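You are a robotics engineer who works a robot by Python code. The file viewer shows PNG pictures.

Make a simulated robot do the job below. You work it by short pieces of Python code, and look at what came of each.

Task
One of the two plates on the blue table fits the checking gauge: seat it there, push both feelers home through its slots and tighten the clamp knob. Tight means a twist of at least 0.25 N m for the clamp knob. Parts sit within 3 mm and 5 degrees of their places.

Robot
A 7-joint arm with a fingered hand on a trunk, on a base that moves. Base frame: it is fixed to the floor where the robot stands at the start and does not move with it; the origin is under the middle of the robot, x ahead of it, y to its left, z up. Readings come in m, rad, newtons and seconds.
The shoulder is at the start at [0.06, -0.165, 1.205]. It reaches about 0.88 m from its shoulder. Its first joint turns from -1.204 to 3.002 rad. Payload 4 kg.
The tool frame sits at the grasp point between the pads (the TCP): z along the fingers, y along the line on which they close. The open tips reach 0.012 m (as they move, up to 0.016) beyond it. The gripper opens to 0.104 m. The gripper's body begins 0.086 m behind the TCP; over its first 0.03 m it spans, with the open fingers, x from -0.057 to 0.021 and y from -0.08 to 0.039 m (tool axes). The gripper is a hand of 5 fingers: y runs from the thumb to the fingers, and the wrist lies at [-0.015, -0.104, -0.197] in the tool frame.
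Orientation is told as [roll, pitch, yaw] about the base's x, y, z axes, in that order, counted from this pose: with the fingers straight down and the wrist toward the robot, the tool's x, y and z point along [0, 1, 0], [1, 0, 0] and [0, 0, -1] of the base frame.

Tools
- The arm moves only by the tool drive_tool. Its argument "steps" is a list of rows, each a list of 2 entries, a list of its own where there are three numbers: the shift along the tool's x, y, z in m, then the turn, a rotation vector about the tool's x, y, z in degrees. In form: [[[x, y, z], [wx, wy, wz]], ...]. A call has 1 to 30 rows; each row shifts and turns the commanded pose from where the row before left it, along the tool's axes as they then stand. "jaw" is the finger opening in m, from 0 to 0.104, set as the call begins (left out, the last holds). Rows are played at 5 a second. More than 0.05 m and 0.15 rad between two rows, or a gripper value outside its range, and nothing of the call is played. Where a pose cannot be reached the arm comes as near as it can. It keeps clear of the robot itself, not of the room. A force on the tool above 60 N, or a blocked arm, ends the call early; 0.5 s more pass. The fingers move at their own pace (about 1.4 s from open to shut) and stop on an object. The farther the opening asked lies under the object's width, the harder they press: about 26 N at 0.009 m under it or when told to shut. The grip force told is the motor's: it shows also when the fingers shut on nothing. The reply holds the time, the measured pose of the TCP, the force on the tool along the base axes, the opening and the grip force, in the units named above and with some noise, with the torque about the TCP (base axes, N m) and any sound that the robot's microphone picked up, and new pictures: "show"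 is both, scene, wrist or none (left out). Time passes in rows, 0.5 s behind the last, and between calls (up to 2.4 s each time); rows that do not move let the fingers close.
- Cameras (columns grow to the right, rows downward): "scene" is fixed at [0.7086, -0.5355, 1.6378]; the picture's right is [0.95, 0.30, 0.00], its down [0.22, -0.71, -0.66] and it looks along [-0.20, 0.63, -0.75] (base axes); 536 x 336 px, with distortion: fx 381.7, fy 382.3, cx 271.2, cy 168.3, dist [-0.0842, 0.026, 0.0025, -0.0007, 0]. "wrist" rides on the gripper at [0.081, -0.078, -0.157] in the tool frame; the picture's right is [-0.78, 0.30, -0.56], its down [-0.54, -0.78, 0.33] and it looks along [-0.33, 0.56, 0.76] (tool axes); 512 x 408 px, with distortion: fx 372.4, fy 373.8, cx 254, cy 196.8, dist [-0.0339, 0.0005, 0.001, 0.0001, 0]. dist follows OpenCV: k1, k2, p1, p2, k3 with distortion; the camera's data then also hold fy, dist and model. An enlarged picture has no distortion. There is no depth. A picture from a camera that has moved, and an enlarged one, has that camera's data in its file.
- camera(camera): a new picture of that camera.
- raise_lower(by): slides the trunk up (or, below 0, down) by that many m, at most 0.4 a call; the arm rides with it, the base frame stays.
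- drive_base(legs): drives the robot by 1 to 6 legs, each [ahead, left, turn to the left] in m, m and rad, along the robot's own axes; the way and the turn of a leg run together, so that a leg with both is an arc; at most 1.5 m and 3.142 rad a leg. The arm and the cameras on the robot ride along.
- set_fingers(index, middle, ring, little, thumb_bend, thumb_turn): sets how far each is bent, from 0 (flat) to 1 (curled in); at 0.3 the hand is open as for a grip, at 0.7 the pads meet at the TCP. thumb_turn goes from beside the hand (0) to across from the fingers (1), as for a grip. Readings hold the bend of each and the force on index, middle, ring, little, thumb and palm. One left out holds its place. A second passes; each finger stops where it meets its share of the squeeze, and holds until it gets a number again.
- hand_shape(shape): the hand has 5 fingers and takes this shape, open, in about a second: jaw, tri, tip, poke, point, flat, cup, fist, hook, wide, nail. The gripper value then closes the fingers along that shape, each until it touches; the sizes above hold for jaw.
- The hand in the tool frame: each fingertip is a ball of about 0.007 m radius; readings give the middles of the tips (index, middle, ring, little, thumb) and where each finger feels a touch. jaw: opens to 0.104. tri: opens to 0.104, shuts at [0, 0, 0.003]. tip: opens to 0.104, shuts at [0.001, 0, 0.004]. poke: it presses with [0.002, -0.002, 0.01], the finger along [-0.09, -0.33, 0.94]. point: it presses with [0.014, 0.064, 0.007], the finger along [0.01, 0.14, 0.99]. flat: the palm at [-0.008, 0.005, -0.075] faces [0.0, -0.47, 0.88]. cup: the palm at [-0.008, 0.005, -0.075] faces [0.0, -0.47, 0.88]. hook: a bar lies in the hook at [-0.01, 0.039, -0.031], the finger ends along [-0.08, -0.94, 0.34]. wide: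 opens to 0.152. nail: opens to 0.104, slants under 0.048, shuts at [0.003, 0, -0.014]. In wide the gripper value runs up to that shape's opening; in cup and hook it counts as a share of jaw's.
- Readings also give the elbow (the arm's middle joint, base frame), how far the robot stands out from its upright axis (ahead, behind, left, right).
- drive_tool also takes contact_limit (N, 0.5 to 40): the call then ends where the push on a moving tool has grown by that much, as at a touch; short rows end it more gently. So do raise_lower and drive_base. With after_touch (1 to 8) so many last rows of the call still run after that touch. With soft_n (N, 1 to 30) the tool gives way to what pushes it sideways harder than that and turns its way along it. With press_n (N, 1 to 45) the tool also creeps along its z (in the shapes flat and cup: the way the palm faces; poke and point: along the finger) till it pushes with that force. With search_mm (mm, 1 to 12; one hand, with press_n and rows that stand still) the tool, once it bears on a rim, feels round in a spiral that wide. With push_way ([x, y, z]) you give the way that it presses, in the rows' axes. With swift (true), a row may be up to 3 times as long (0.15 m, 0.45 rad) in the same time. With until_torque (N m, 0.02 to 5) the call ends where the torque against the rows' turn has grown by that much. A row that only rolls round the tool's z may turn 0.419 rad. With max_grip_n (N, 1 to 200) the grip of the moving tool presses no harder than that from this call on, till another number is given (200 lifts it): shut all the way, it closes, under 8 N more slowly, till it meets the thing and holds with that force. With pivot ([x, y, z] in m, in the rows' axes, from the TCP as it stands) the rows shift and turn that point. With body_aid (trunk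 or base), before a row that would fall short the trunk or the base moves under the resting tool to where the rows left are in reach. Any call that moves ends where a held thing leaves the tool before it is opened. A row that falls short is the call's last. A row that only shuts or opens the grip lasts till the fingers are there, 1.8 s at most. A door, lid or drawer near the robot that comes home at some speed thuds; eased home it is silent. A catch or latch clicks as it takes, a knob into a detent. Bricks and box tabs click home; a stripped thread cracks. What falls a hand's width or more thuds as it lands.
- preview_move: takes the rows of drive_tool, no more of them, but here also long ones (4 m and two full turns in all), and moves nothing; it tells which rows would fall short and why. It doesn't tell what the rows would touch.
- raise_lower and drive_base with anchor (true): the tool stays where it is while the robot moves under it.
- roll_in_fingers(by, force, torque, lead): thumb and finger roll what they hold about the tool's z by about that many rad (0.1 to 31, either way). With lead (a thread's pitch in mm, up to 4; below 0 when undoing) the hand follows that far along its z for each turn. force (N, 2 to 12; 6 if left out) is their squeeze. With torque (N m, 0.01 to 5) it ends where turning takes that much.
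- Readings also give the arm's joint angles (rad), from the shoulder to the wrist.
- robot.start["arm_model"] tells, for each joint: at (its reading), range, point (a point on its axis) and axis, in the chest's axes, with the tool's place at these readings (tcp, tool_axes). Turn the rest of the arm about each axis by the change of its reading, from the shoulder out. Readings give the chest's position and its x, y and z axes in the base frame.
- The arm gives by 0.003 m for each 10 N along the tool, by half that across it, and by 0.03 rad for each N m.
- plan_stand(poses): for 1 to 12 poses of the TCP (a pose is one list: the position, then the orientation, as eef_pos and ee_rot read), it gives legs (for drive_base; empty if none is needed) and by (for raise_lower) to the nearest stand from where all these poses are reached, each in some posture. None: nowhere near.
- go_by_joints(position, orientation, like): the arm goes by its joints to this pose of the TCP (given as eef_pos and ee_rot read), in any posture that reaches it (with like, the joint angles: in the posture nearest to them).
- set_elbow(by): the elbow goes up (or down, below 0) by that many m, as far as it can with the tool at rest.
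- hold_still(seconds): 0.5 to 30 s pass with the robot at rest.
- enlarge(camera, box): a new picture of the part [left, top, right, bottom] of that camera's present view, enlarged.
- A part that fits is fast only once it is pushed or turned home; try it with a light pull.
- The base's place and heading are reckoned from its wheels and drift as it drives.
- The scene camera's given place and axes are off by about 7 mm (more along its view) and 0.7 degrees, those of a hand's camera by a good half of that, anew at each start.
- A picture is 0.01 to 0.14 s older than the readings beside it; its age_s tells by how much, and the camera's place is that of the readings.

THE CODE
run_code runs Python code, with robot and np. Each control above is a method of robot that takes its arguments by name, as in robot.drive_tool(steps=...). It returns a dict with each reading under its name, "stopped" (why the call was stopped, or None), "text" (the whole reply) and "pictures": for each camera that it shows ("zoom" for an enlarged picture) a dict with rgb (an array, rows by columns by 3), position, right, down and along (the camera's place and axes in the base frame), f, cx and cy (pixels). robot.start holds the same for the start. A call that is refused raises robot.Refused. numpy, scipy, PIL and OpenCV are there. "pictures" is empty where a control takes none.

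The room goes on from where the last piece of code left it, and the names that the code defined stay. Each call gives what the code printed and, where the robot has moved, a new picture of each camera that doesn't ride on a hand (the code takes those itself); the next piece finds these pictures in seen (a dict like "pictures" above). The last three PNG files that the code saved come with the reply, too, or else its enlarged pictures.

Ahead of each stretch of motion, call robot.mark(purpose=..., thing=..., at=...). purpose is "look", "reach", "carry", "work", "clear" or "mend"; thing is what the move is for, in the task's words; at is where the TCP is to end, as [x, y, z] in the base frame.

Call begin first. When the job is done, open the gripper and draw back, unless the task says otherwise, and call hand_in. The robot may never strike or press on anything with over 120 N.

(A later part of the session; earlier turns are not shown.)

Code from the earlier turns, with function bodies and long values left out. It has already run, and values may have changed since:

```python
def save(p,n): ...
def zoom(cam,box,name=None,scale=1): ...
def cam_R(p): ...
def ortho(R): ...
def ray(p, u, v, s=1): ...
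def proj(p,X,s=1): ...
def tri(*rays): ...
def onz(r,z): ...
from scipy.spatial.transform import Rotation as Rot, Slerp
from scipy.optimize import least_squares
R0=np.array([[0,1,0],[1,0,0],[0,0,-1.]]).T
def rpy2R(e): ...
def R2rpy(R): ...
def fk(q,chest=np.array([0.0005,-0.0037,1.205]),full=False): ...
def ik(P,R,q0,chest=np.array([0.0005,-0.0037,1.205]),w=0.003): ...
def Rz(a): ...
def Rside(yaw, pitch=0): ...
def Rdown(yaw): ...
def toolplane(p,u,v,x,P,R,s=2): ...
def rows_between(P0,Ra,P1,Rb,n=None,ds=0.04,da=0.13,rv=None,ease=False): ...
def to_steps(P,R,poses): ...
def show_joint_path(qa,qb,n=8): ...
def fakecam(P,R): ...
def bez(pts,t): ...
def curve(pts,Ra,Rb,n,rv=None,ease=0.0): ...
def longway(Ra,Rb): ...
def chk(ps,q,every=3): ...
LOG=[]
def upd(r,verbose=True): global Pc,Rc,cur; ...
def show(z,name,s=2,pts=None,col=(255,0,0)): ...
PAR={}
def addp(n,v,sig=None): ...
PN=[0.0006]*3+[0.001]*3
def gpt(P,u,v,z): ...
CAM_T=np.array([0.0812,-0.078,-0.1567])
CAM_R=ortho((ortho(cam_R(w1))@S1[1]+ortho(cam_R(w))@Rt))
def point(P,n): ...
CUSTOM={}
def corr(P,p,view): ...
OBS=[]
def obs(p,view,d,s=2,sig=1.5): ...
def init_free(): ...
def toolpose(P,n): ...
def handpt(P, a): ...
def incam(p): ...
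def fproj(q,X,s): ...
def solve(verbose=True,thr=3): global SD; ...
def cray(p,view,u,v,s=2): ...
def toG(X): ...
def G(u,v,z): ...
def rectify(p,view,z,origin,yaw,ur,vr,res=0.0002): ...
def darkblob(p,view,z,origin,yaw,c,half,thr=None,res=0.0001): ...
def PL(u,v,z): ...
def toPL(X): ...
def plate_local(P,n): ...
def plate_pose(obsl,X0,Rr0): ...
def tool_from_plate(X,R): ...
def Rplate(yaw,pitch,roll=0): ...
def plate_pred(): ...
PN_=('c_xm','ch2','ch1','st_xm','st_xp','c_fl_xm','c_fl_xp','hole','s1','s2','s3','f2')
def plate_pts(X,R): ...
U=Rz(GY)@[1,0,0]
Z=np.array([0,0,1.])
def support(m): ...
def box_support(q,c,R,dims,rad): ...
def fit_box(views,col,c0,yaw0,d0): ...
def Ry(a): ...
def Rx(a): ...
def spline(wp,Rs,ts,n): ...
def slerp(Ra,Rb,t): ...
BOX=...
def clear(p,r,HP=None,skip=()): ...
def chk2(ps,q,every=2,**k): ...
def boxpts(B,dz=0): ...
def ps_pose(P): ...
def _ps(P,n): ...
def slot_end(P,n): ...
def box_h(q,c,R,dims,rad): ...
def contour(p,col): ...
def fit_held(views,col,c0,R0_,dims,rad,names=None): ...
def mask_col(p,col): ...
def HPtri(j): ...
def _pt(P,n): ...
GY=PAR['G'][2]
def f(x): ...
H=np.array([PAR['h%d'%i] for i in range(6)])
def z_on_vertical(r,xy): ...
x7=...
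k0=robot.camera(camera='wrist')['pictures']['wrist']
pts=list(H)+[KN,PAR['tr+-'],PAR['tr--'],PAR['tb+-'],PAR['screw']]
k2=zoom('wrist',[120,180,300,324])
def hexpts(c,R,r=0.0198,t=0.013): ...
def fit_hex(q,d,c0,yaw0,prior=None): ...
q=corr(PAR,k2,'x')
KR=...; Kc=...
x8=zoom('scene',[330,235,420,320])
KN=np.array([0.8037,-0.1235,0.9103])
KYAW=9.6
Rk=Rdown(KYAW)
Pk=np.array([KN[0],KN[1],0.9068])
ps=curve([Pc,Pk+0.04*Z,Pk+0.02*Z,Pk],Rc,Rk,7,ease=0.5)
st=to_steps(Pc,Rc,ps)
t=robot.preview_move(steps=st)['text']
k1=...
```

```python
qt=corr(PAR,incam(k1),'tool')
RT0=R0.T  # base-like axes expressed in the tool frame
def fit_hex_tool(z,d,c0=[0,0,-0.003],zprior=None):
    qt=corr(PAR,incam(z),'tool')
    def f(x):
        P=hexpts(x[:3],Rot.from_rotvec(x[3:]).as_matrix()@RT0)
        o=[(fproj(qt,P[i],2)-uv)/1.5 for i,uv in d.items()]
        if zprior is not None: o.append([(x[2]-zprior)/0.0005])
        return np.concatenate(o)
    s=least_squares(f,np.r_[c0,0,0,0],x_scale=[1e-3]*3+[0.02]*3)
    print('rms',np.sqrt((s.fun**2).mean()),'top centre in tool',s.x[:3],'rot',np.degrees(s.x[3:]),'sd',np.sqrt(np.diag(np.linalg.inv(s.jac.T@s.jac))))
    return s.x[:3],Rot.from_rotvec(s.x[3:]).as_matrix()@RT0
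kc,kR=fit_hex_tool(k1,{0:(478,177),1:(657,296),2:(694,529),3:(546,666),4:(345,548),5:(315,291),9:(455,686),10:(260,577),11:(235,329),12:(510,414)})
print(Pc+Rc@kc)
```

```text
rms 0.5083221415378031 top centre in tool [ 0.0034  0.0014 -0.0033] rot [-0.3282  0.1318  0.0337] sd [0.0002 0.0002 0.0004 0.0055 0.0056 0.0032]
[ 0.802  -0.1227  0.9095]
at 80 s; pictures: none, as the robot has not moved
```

```python
r=upd(robot.drive_tool(steps=[[[0.0036,0.0014,0],[0,0,0]]]),False)
r=upd(robot.drive_tool(steps=[[[0,0,0],[0,0,0]]],jaw=0.0,max_grip_n=16));
k1=zoom('wrist',[180,190,340,318]);show(k1,'a.png',2)
BOX['knob']=([9,9,9],[9.1,9.1,9.1])
ST=point(PAR,'stud');KY2=GY+55
Pe=np.array([ST[0],ST[1],ST[2]+0.012+0.0316-0.0033]);Re=Rdown(KY2)
up=[(Pc+Z*h,Rc) for h in (0.004,0.012,0.024)]
ps=up+curve([up[-1][0],up[-1][0]+0.06*Z,Pe+0.025*Z+0.02*U,Pe],Rc,Re,12,ease=0.4)
qq=chk2(ps+[(Pe-0.03*Z,Re)],np.array(cur['joint angles']),2,HP=HPtri(0.034))
print([round(p[2]-0.0283,3) for p,_ in ps],[round(toG(p)[0],3) for p,_ in ps])
st=to_steps(Pc,Rc,ps);print(np.array([np.linalg.norm(s[1]) for s in st]));print(robot.preview_move(steps=st)['text'])
```

```text
clock: 81.6
eef_pos: [0.8018, -0.1208, 0.9074]
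ee_rot: [0.001, 0.005, 0.169]
contact_force: [-0.7, -0.1, 0.0]
mean force: [-0.03, 0.24, 0.24]
ft_torque: [-0.02, 0.01, 0.02]
grip_width: 0.0349
grip_force: 9.7
shape: tip
bend: [0.58, 0.95, 0.97, 0.98, 0.56, 1.0]
finger forces: [7.3, 0.0, 0.1, 0.0, 7.2, 0.1]
fingertips: [[0.0003, 0.0216, 0.0044], [-0.0092, -0.0036, -0.0505], [-0.0254, -0.0063, -0.0581], [-0.0353, -0.0092, -0.0647], [0.0003, -0.0262, 0.0029]]
touch: [[-0.002, 0.0188, 0.004], -, -, -, [-0.0027, -0.0209, 0.0027]]
joint angles: [1.232, 0.18, -0.808, 0.565, 0.761, -0.977, 0.077]
elbow: [0.3804, -0.2107, 1.1055]
joints allow a turn about the tool's z of: [0.698, -0.175]
trunk travel left (down, up): [-0.7, 0.21]
robot x, y, heading: [-0.0007, -0.001, -0.0]
stands out: [0.849, 0.24, 0.24, 0.289]
chest position: [0.0049, -0.0025, 1.2039]
chest axes: [[1.0, 0.0, -0.0039], [0.0, 1.0, 0.0018], [0.0039, -0.0018, 1.0]]
0 [ 0.1679 -0.0633  0.9114] [ 1.2576  0.1518 -0.7983  0.4852  0.7788 -0.9551  0.0355] 0.0 (0.0205, 'tray', 2)
2 [ 0.1679 -0.0633  0.9314] [ 1.2744  0.1666 -0.7983  0.5267  0.7772 -1.      0.0535] 0.0 (0.0405, 'tray', 2)
4 [ 0.1611 -0.0604  0.952 ] [ 1.2784  0.2017 -0.7702  0.5915  0.8545 -1.0585 -0.0905] 0.0 (0.0611, 'tray', 2)
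6 [ 0.1347 -0.0493  0.9717] [ 1.2279  0.2896 -0.7472  0.8075  0.9431 -1.1707 -0.1953] 0.0 (0.081, 'tray', 2)
8 [ 0.0915 -0.0317  0.9836] [ 1.1515  0.3884 -0.7252  1.0614  1.0478 -1.2806 -0.2797] 0.0 (0.0667, 'plate', 2)
10 [ 0.0459 -0.014   0.9856] [ 1.0788  0.4656 -0.7048  1.2576  1.1574 -1.358  -0.3746] 0.0 (0.0518, 'stud', 2)
12 [ 0.0136 -0.0029  0.9801] [ 1.03    0.5069 -0.6918  1.3522  1.2528 -1.4055 -0.4949] 0.0 (0.0392, 'stud', 2)
14 [0.    0.    0.972] [ 1.0119  0.5154 -0.688   1.3549  1.3187 -1.4362 -0.6206] 0.0 (0.0296, 'red', 2)
15 [0.    0.    0.942] [ 0.9655  0.5129 -0.697   1.3399  1.3042 -1.3889 -0.6546] 0.0 (0.0112, 'stud', 2)
[np.float64(0.883), np.float64(0.891), np.float64(0.903), np.float64(0.913), np.float64(0.924), np.float64(0.934), np.float64(0.943), np.float64(0.951), np.float64(0.955), np.float64(0.957), np.float64(0.957), np.float64(0.955), np.float64(0.952), np.float64(0.948), np.float64(0.944)] [np.float64(0.168), np.float64(0.168), np.float64(0.168), np.float64(0.166), np.float64(0.161), np.float64(0.151), np.float64(0.135), np.float64(0.114), np.float64(0.091), np.float64(0.068), np.float64(0.046), np.float64(0.027), np.float64(0.014), np.float64(0.005), np.float64(0.0)]
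[0.     0.     0.     3.2916 4.0816 4.7136 5.1876 5.5036 5.6616 5.6616 5.5036 5.1876 4.7136 4.0816 3.2916]
every row is in reach
fingertips at the last pose, as now bent (base frame): [[0.633, -0.072, 0.966], [0.631, -0.1, 1.02], [0.644, -0.109, 1.028], [0.653, -0.115, 1.034], [0.614, -0.117, 0.967]]
at 82 s; pictures: scene, a.png
```

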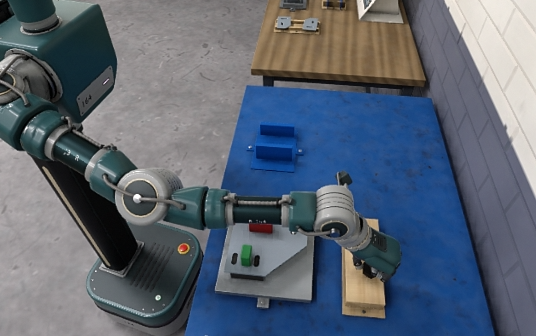

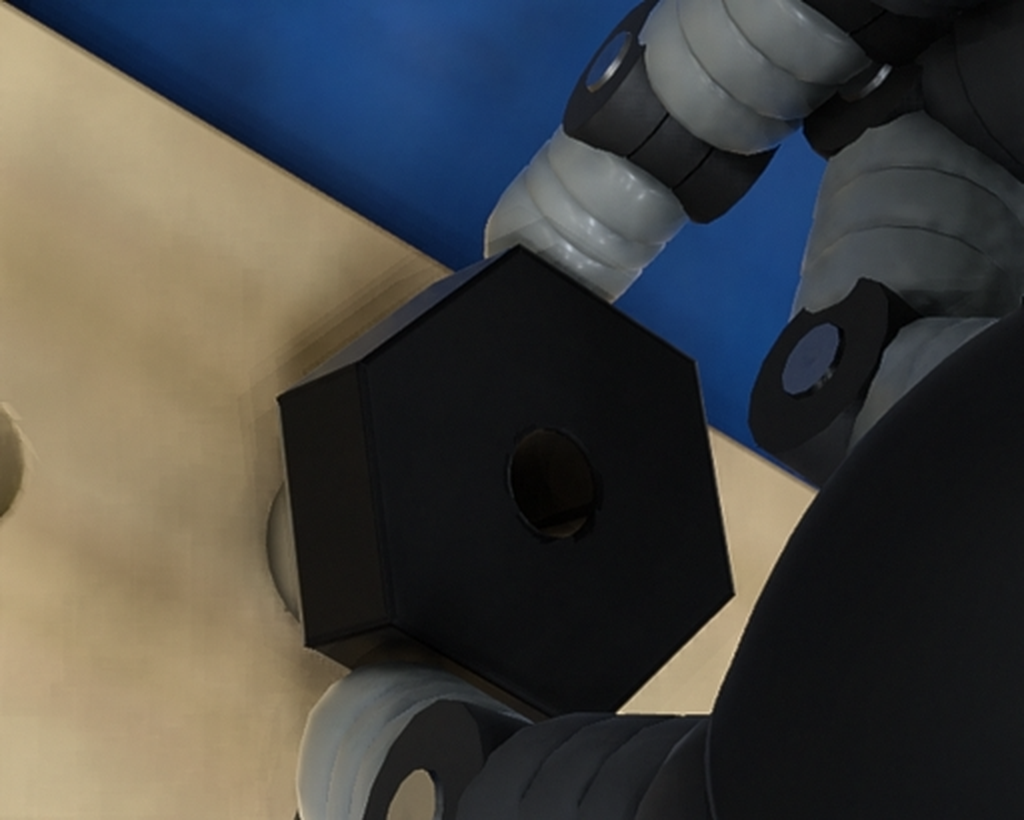

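```python
robot.mark(purpose='carry',thing='clamp knob',at=list(Pe-0.015*Z))
r=upd(robot.drive_tool(steps=st));print(Pc-Pe,Rot.from_matrix(Rc@Re.T).as_rotvec())
k1=zoom('wrist',[170,200,330,328]);show(k1,'a.png',2)
k0=robot.camera(camera='wrist')['pictures']['wrist'];show(corr(PAR,k0,'x'),'b.png',2,[point(PAR,'PT:'+n) for n in PN_]+[ST])
x8=zoom('scene',[260,195,330,255]);show(corr(PAR,x8,'s'),'c.png',2,[ST])
```

```text
clock: 85.9
eef_pos: [0.6239, -0.0934, 0.9698]
ee_rot: [-0.004, 0.002, 1.162]
contact_force: [0.1, -0.8, -0.8]
ft_torque: [-0.05, 0.04, 0.0]
grip_width: 0.0306
grip_force: 15.7
shape: tip
bend: [0.58, 1.0, 1.0, 1.0, 0.57, 1.0]
finger forces: [13.5, 0.1, 0.0, 0.0, 13.4, 0.0]
fingertips: [[0.0003, 0.0221, 0.0036], [-0.0089, -0.0033, -0.0591], [-0.026, -0.0044, -0.0661], [-0.0371, -0.0053, -0.0711], [0.0002, -0.025, 0.003]]
touch: [[-0.0012, 0.0179, 0.0043], -, -, -, [-0.0014, -0.02, 0.0021]]
joint angles: [1.014, 0.531, -0.707, 1.384, 1.325, -1.424, -0.604]
elbow: [0.3243, -0.3269, 1.0571]
joints allow a turn about the tool's z of: [3.665, -1.396]
trunk travel left (down, up): [-0.7, 0.21]
robot x, y, heading: [-0.0007, -0.001, -0.0]
stands out: [0.69, 0.24, 0.24, 0.409]
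chest position: [0.0047, -0.0035, 1.2043]
chest axes: [[1.0, 0.0, -0.0032], [0.0, 1.0, 0.0023], [0.0032, -0.0023, 1.0]]
[-0.0007 -0.001  -0.0022] [-0.0034 -0.0029  0.0003]
at 86 s; pictures: scene, a.png, b.png, c.png
```

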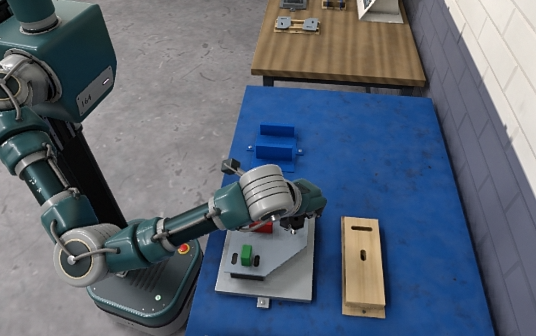

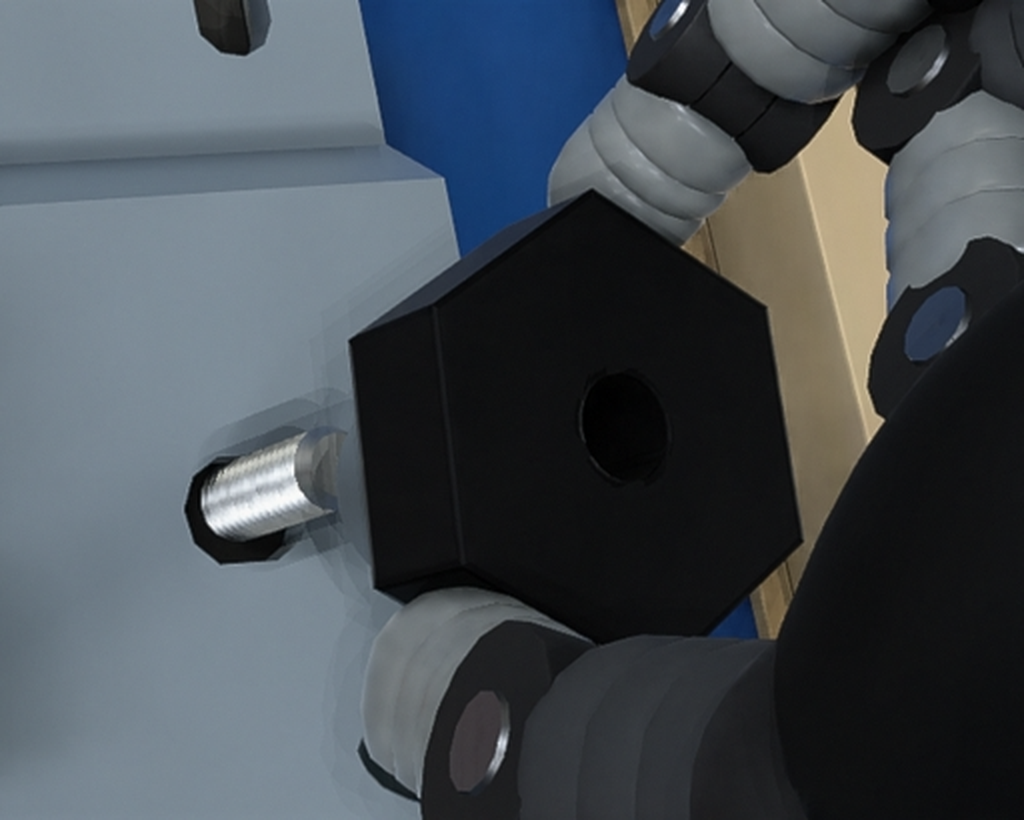

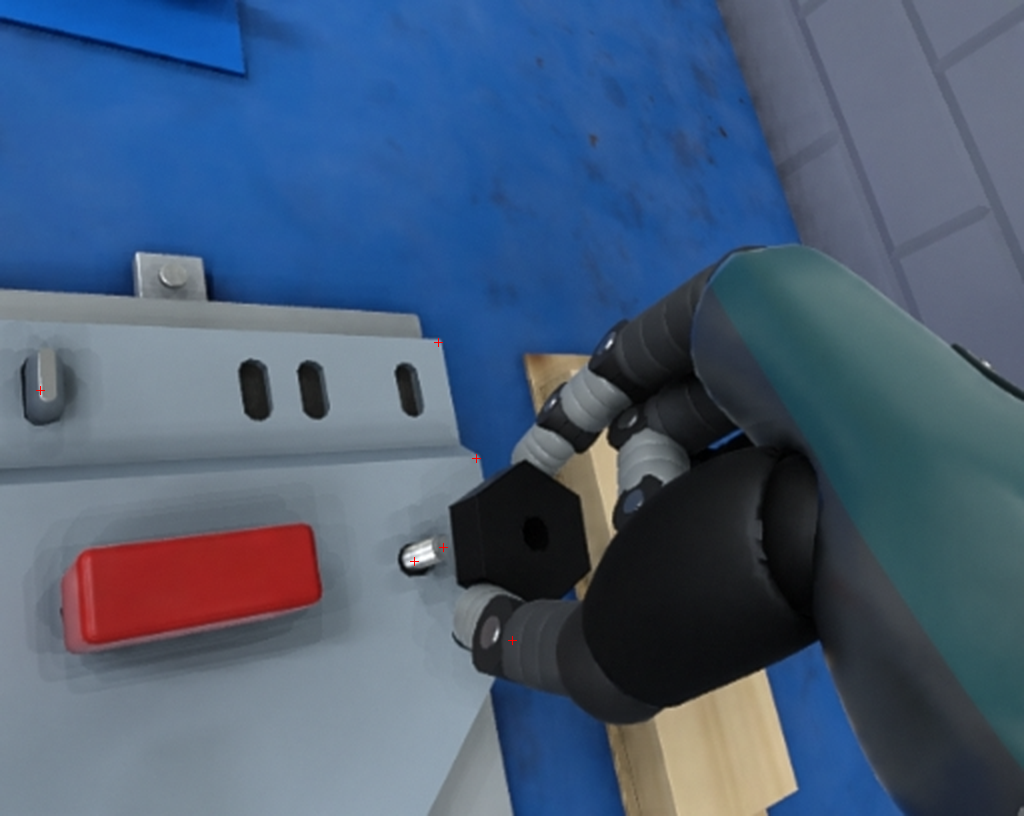

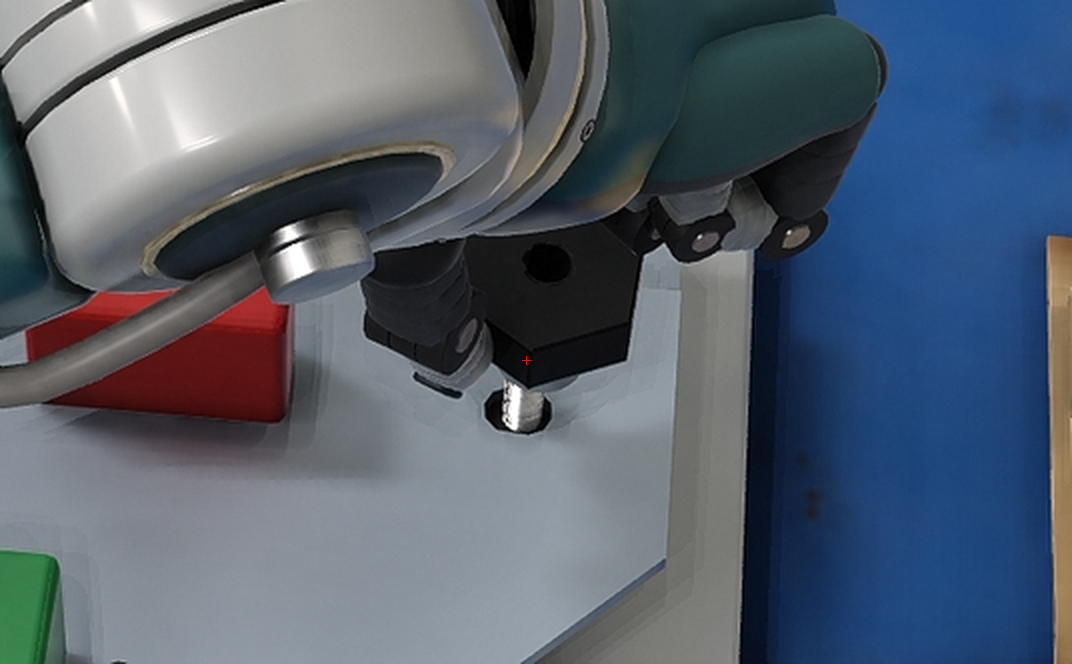

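```python
k3=zoom('wrist',[100,120,260,248],'a.png',2)
Kg=Pc+Rc@np.array([0,-0.001,-0.002])
addp('v7',np.zeros(6),PN);addp('KB',np.r_[Kg,0,0,0])
CUSTOM['KB']=lambda P,n: hexpts(P['KB'][:3],Rot.from_rotvec(P['KB'][3:]).as_matrix()@Rz(KY2))[int(n)]
obs(k1,'v7',{'KB:%d'%i:v for i,v in {0:(592,189),1:(767,307),2:(803,541),4:(465,564),5:(435,305),10:(374,588),11:(349,340),12:(624,427)}.items()})
obs(x8,'s',{'KB:%d'%i:v for i,v in {12:(547,262),3:(533,350),2:(631,323),1:(643,257),9:(528,387),8:(626,360)}.items()})
addp('PU',PAR['PT'].copy())
def _pu(P,n):
    X,R=gpt(P,P['PU'][0],P['PU'][1],P['Gz'][0]+0.004),Rz(P['G'][2]+P['PU'][2]);return X+R@plate_local(P,n)
CUSTOM['PU']=_pu
obs(k1,'v7',{'PU:st_xp':(444,178),'PU:hole':(239,509)},sig=2.5)
obs(x8,'s',{'PU:st_xp':(681,290),'PU:ch1':(665,559),'PU:hole':(518,410)})
obs(x7,'s',{'PU:c_xm':(218,562),'PU:ch2':(520,594),'PU:ch1':(827,372),'PU:s1':(297,467),'PU:s3':(461,483)})
solve(thr=2.5)
for k in ('v7','PT','PU','KB'): print(k,PAR[k],SD[k])
Kc=PAR['KB'][:3];KR=Rot.from_rotvec(PAR['KB'][3:]).as_matrix()@Rz(KY2);ST=point(PAR,'stud')
print('top',Kc-ST,'bottom',Kc+KR@[0,0,-0.0316]-ST,np.degrees(PAR['KB'][3:]),'in tool',Rc.T@(Kc-Pc))
```

```text
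rms 0.840480633598601 cost 100.13962407692196
  out s KB:1 [  2.3351 -20.7697]
v7 [ 0.0001 -0.0001 -0.0005 -0.0002  0.0002  0.0001] [0.0004 0.0004 0.0005 0.001  0.001  0.001 ]
PT [-0.0012 -0.0013 -0.493 ] [0.0003 0.0002 0.1034]
PU [-0.0008 -0.0013 -0.4022] [0.0003 0.0002 0.1284]
KB [ 0.6283 -0.0965  0.973   0.0018  0.0157 -0.007 ] [0.0005 0.0004 0.0006 0.0063 0.0062 0.0035]
top [ 0.0037 -0.0041  0.0412] bottom [ 0.0032 -0.004   0.0096] [ 0.1023  0.8996 -0.4021] in tool [-0.0053 -0.0011 -0.0032]
at 86 s; pictures: a.png
```

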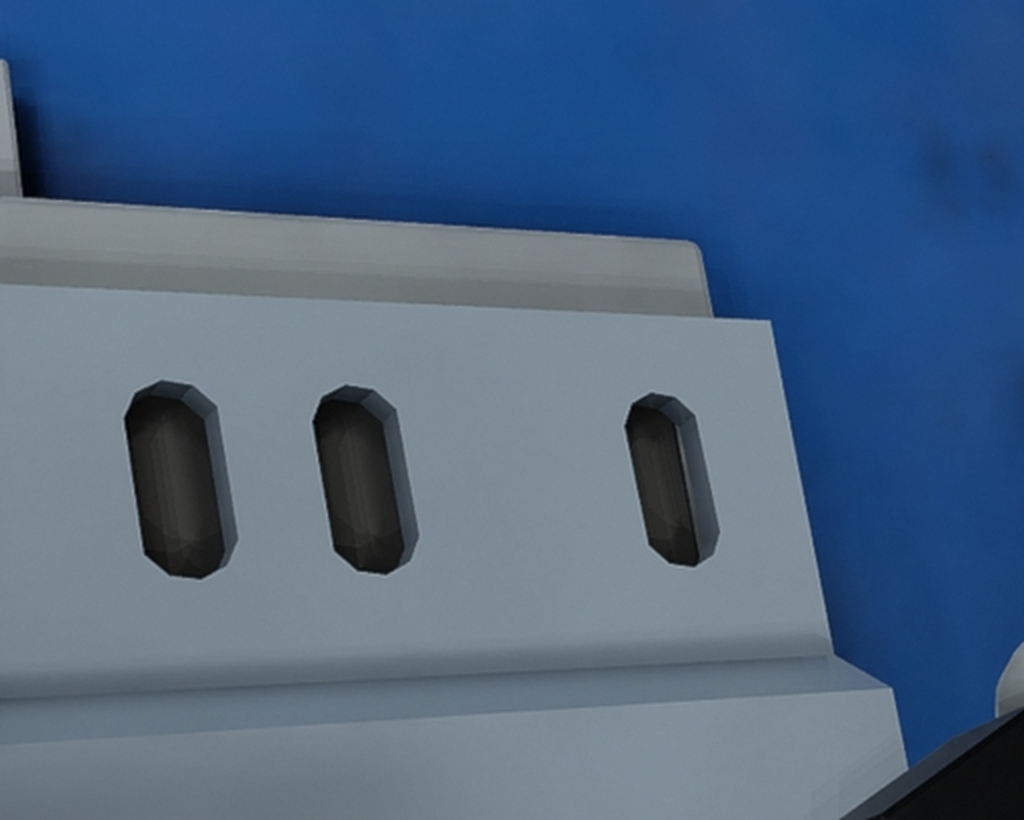

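```python
OBS[:]=[o for o in OBS if not(o[1]=='s' and o[2]=='KB:1')]
obs(k3,'v7',{'PU:c_fl_xp':(771,321),'PU:st_xp':(892,688)},sig=2)
solve(thr=2.5)
for k in ('v7','PU','KB'): print(k,PAR[k],SD[k])
Kc=PAR['KB'][:3].copy();KR=Rot.from_rotvec(PAR['KB'][3:]).as_matrix()@Rz(KY2);ST=point(PAR,'stud')
print('top',Kc-ST,'bottom',Kc+KR@[0,0,-0.0316]-ST,np.degrees(PAR['KB'][3:]),'in tool',Rc.T@(Kc-Pc))
kc,kR=fit_hex_tool(k1,{0:(592,189),1:(767,307),2:(803,541),4:(465,564),5:(435,305),10:(374,588),11:(349,340),12:(624,427)})
print('cam in tool',Rc.T@(k1['position']-Pc),CAM_T, Rot.from_matrix(ortho(cam_R(k1))@Rc@CAM_R.T).as_rotvec())
show(corr(PAR,k1,'v7'),'a.png',2,list(hexpts(Kc,KR))+[ST,ST-0.017*Z]+[Kc+KR@[0.0085*np.cos(a),0.0085*np.sin(a),-0.0316] for a in np.linspace(0,6.28,16)])
show(corr(PAR,x8,'s'),'b.png',2,list(hexpts(Kc,KR))+[ST,ST-0.017*Z]+[Kc+KR@[0.0085*np.cos(a),0.0085*np.sin(a),-0.0316] for a in np.linspace(0,6.28,16)])
```

```text
rms 0.5209357965980642 cost 75.82653391485727
v7 [ 0.0001 -0.0001 -0.0005 -0.0005  0.0003  0.0003] [0.0004 0.0004 0.0005 0.001  0.001  0.001 ]
PU [-0.0008 -0.0012 -0.4341] [0.0003 0.0002 0.1244]
KB [ 0.6282 -0.0964  0.9729  0.0035  0.015  -0.006 ] [0.0005 0.0004 0.0006 0.0063 0.0061 0.0035]
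top [ 0.0037 -0.0039  0.041 ] bottom [ 0.0032 -0.0038  0.0094] [ 0.2009  0.8603 -0.3462] in tool [-0.0052 -0.0011 -0.0031]
rms 0.4019225234959095 top centre in tool [-0.0034 -0.0019 -0.0029] rot [0.2427 1.1384 0.4606] sd [0.0002 0.0002 0.0005 0.0067 0.0063 0.0034]
cam in tool [ 0.0795 -0.0777 -0.1574] [ 0.0812 -0.078  -0.1567] [-0.0029 -0.0019 -0.0001]
at 86 s; pictures: a.png, b.png
```

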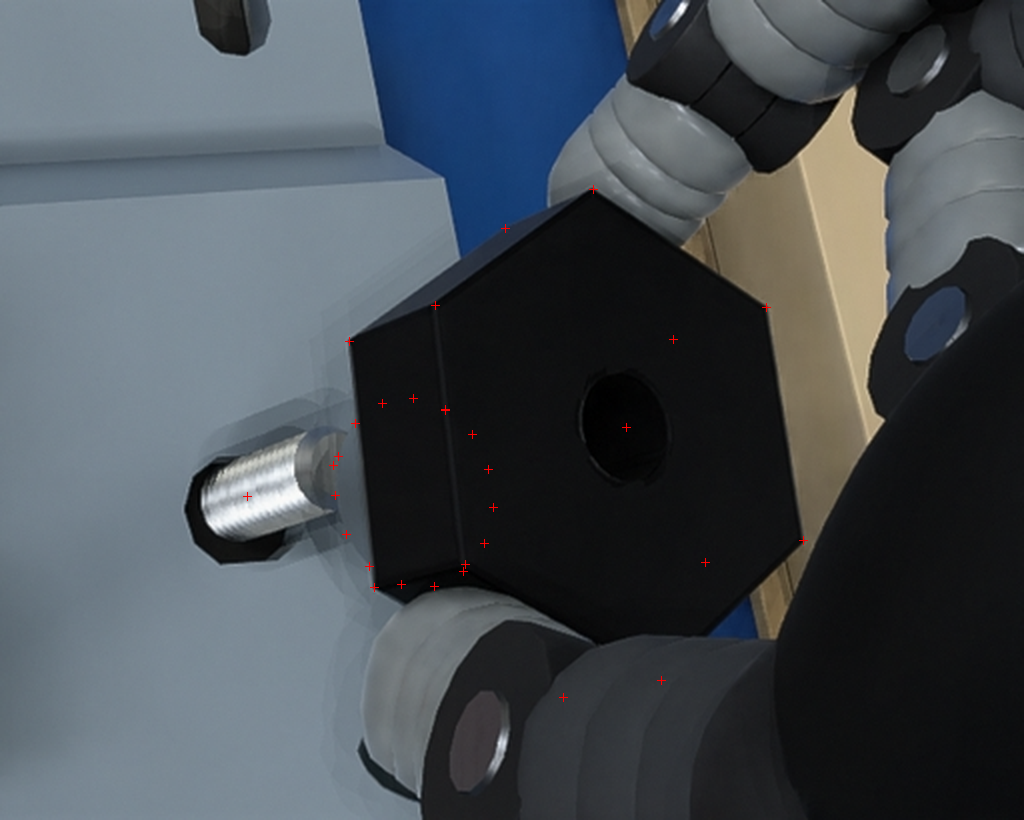

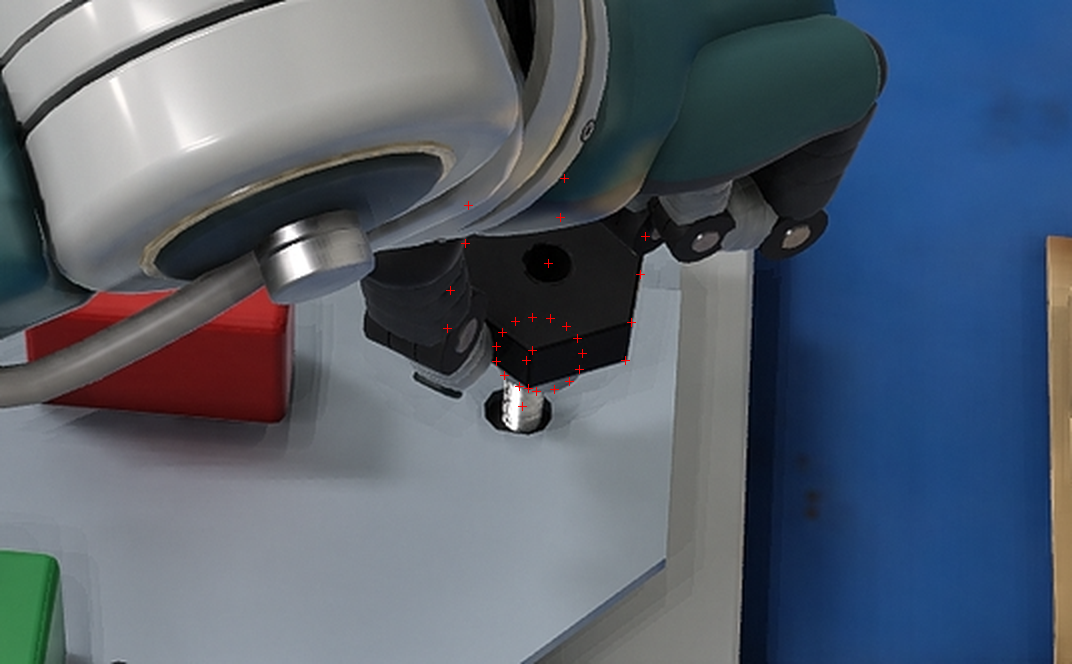

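```python
REL=(KR.T@(Pc-Kc),KR.T@Rc)
Kt=ST+Z*(0.0316+0.003);KRt=Rz(KY2-0.35)
pl=curve([Kc,Kt+0.004*Z,Kt],KR,KRt,3);ps=[tool_from_plate(*p) for p in pl]
r=upd(robot.drive_tool(steps=to_steps(Pc,Rc,ps)),False);print(Pc-ps[-1][0],cur['contact_force'])
k1=zoom('wrist',[170,200,330,328]);show(corr(PAR,k1,'x'),'a.png',2,list(hexpts(Kt,KRt))+[ST-0.017*Z,point(PAR,'PU:st_xp')])
x8=zoom('scene',[270,205,320,245]);show(corr(PAR,x8,'s'),'b.png',2,list(hexpts(Kt,KRt))[2:4]+list(hexpts(Kt,KRt))[8:10]+[Kt])
```

```text
[-0.0005  0.0009 -0.0001] [0.8, 0.0, -0.4]
at 87 s; pictures: scene, a.png, b.png
```

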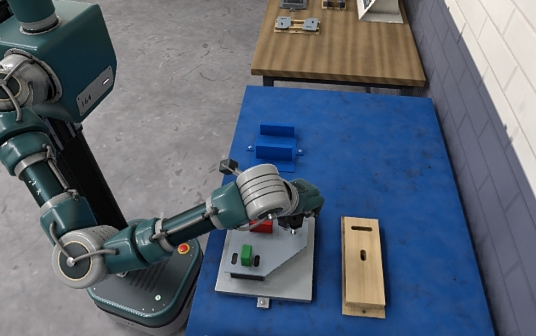

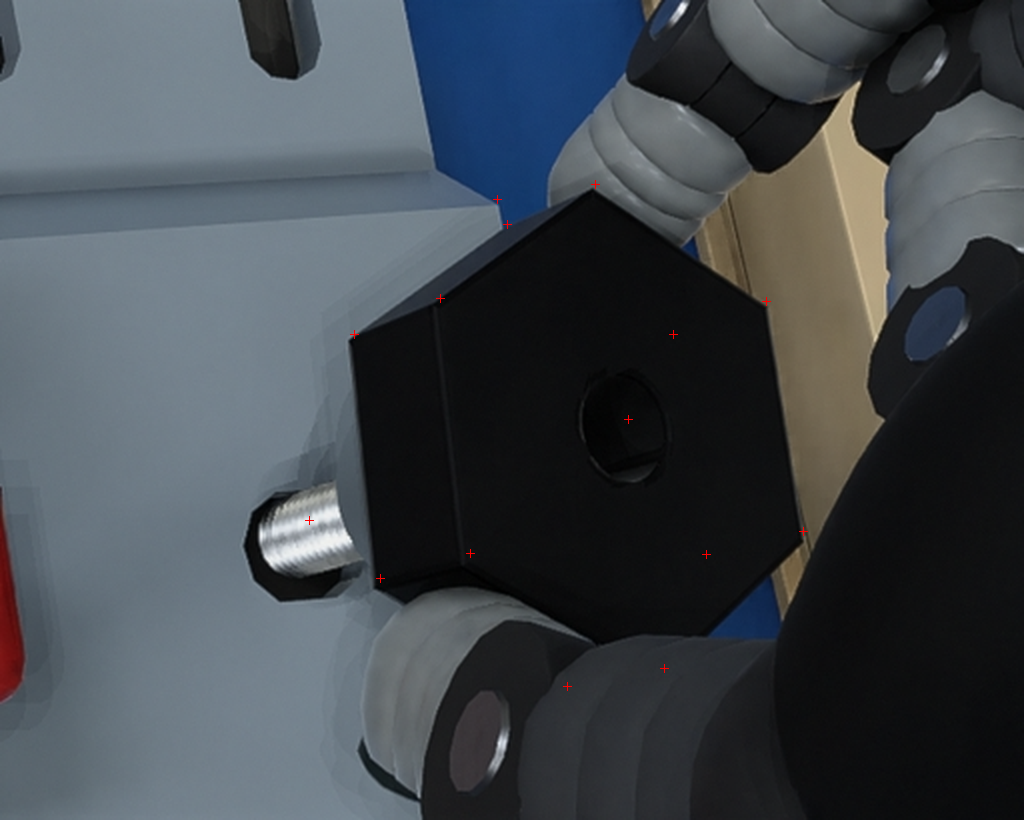

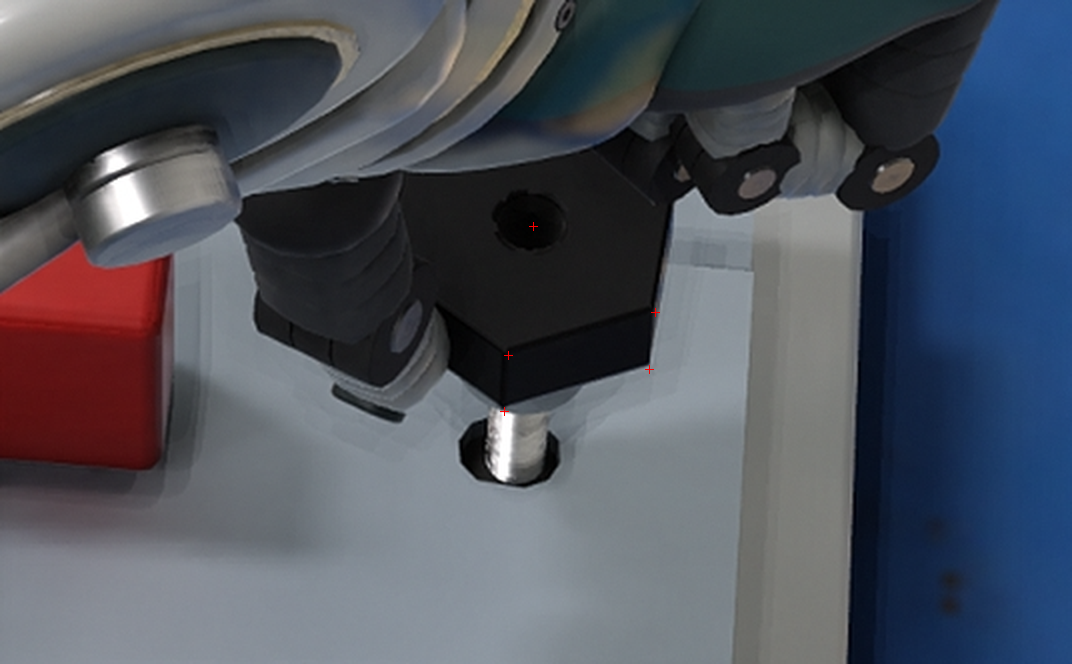

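```python
z0=Pc[2];dxy=np.array([0.0003,-0.0004,0])
ps=[(Pc+dxy-h*Z,Rc) for h in np.arange(1,10)*0.0022]
r=upd(robot.drive_tool(steps=to_steps(Pc,Rc,ps),contact_limit=3));print('down',z0-Pc[2])
k1=zoom('wrist',[170,200,330,328]);show(k1,'a.png',2)
x8=zoom('scene',[270,205,320,245]);show(corr(PAR,x8,'s'),'b.png',2,[Kt-h*Z for h in (0,0.003,0.006,0.009,0.012,0.015,0.018)])
```

```text
clock: 89.1
eef_pos: [0.6199, -0.0884, 0.9477]
ee_rot: [-0.017, -0.006, 1.164]
contact_force: [-2.5, 0.2, -0.7]
ft_torque: [0.03, 0.02, 0.01]
grip_width: 0.0307
grip_force: 16.3
shape: tip
bend: [0.58, 1.0, 1.0, 1.0, 0.56, 1.0]
finger forces: [14.4, 0.0, 0.0, 0.1, 14.9, 0.1]
fingertips: [[0.0003, 0.0221, 0.0036], [-0.0089, -0.0033, -0.0591], [-0.026, -0.0044, -0.0661], [-0.0371, -0.0053, -0.0711], [0.0002, -0.025, 0.003]]
touch: [[-0.0022, 0.0186, 0.0038], -, -, -, [-0.0018, -0.0199, 0.0036]]
joint angles: [0.969, 0.534, -0.714, 1.403, 1.3, -1.381, -0.614]
elbow: [0.3155, -0.3262, 1.0463]
joints allow a turn about the tool's z of: [3.665, -1.396]
trunk travel left (down, up): [-0.699, 0.211]
robot x, y, heading: [-0.0007, -0.001, -0.0]
stands out: [0.685, 0.24, 0.24, 0.409]
chest position: [0.0029, -0.0031, 1.2044]
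chest axes: [[1.0, 0.0, -0.0025], [0.0, 1.0, 0.0023], [0.0025, -0.0023, 1.0]]
stopped in row 9: the force on the tool changed by as much as was asked; the commanded pose now lies on the row's line, as far along as the tool got
down 0.015499999999999958
at 89 s; pictures: scene, a.png, b.png
```

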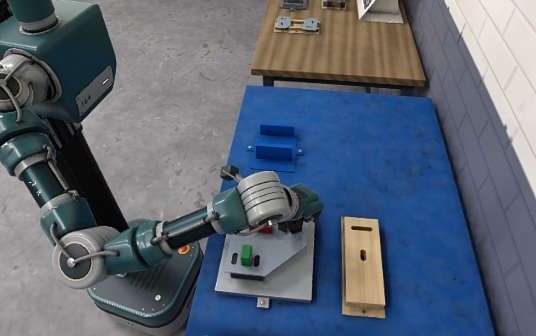

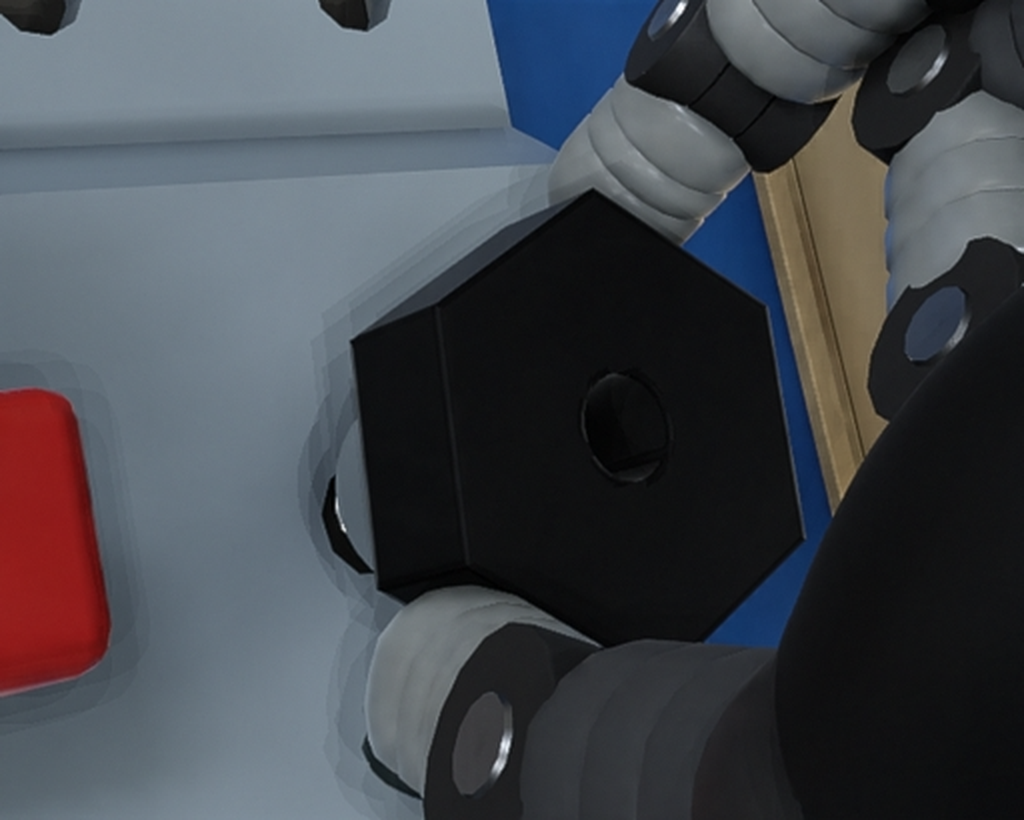

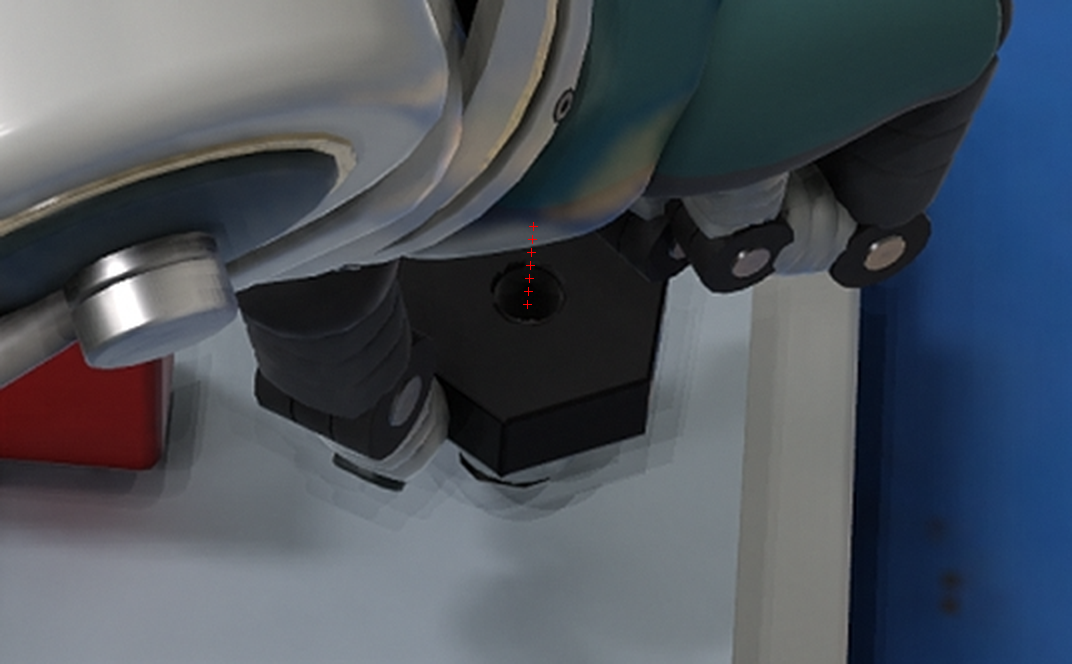

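```python
robot.mark(purpose='work',thing='clamp knob',at=list(Pc-0.004*Z))
z0=Pc[2]
r=upd(robot.drive_tool(steps=[[list(Rc.T@[-0.0005,0,0]),[0,0,0]]]+[[[0,0,0],[0,0,0]]]*3,press_n=3));print('down',z0-Pc[2])
x8=zoom('scene',[270,205,320,245]);show(corr(PAR,x8,'s'),'a.png',2,[Kt-h*Z for h in (0.015,0.02)])
r=upd(robot.roll_in_fingers(by=3.2,force=6,torque=0.3,lead=1.25))
k1=zoom('wrist',[170,200,330,328]);show(k1,'b.png',2)
x8=zoom('scene',[270,205,320,245]);show(corr(PAR,x8,'s'),'c.png',2,[Kt-h*Z for h in (0.015,0.02)])
```

```text
clock: 90.0
eef_pos: [0.6197, -0.0884, 0.9474]
ee_rot: [-0.02, -0.006, 1.164]
contact_force: [-2.2, 0.1, 3.1]
mean force: [-1.9, -0.01, 1.65]
ft_torque: [0.03, 0.0, -0.02]
grip_width: 0.0307
grip_force: 15.3
shape: tip
bend: [0.58, 1.0, 1.0, 1.0, 0.56, 1.0]
finger forces: [14.4, 0.0, 0.0, 0.0, 14.7, 0.0]
fingertips: [[0.0003, 0.0221, 0.0036], [-0.0089, -0.0033, -0.0591], [-0.026, -0.0044, -0.0661], [-0.0371, -0.0053, -0.0711], [0.0002, -0.025, 0.003]]
touch: [[-0.0017, 0.0179, 0.0042], -, -, -, [-0.0024, -0.0194, 0.0032]]
joint angles: [0.967, 0.534, -0.714, 1.405, 1.3, -1.377, -0.614]
elbow: [0.3155, -0.3262, 1.0463]
joints allow a turn about the tool's z of: [3.84, -1.396]
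trunk travel left (down, up): [-0.699, 0.211]
robot x, y, heading: [-0.0007, -0.001, -0.0]
stands out: [0.685, 0.24, 0.24, 0.41]
chest position: [0.0027, -0.0031, 1.2044]
chest axes: [[1.0, 0.0, -0.0023], [0.0, 1.0, 0.0022], [0.0023, -0.0022, 1.0]]
down 0.00029999999999996696
clock: 104.7
eef_pos: [0.6199, -0.0901, 0.9463]
ee_rot: [-0.018, -0.005, 1.163]
contact_force: [-0.6, -0.9, 0.3]
ft_torque: [0.0, 0.03, 0.02]
grip_width: 0.0337
grip_force: 0.1
shape: tip
bend: [0.56, 0.96, 0.98, 0.99, 0.59, 1.0]
finger forces: [0.0, 0.0, 0.1, 0.0, 0.7, 0.1]
fingertips: [[0.0091, 0.0246, 0.004], [-0.0097, -0.0028, -0.051], [-0.0246, -0.0045, -0.0597], [-0.0363, -0.0072, -0.0655], [-0.0099, -0.0281, 0.004]]
touch: [-, -, -, -, [-0.0078, -0.0206, 0.0043]]
joint angles: [0.963, 0.534, -0.716, 1.405, 1.299, -1.375, -0.616]
elbow: [0.3135, -0.3281, 1.0453]
trunk travel left (down, up): [-0.699, 0.211]
robot x, y, heading: [-0.0007, -0.001, -0.0]
stands out: [0.685, 0.24, 0.24, 0.41]
chest position: [0.0034, -0.0032, 1.2044]
chest axes: [[1.0, 0.0002, -0.0029], [-0.0001, 1.0, 0.0024], [0.0029, -0.0024, 1.0]]
fingers rolled: 3.211
strokes: 7
at 105 s; pictures: scene, a.png, b.png, c.png
```

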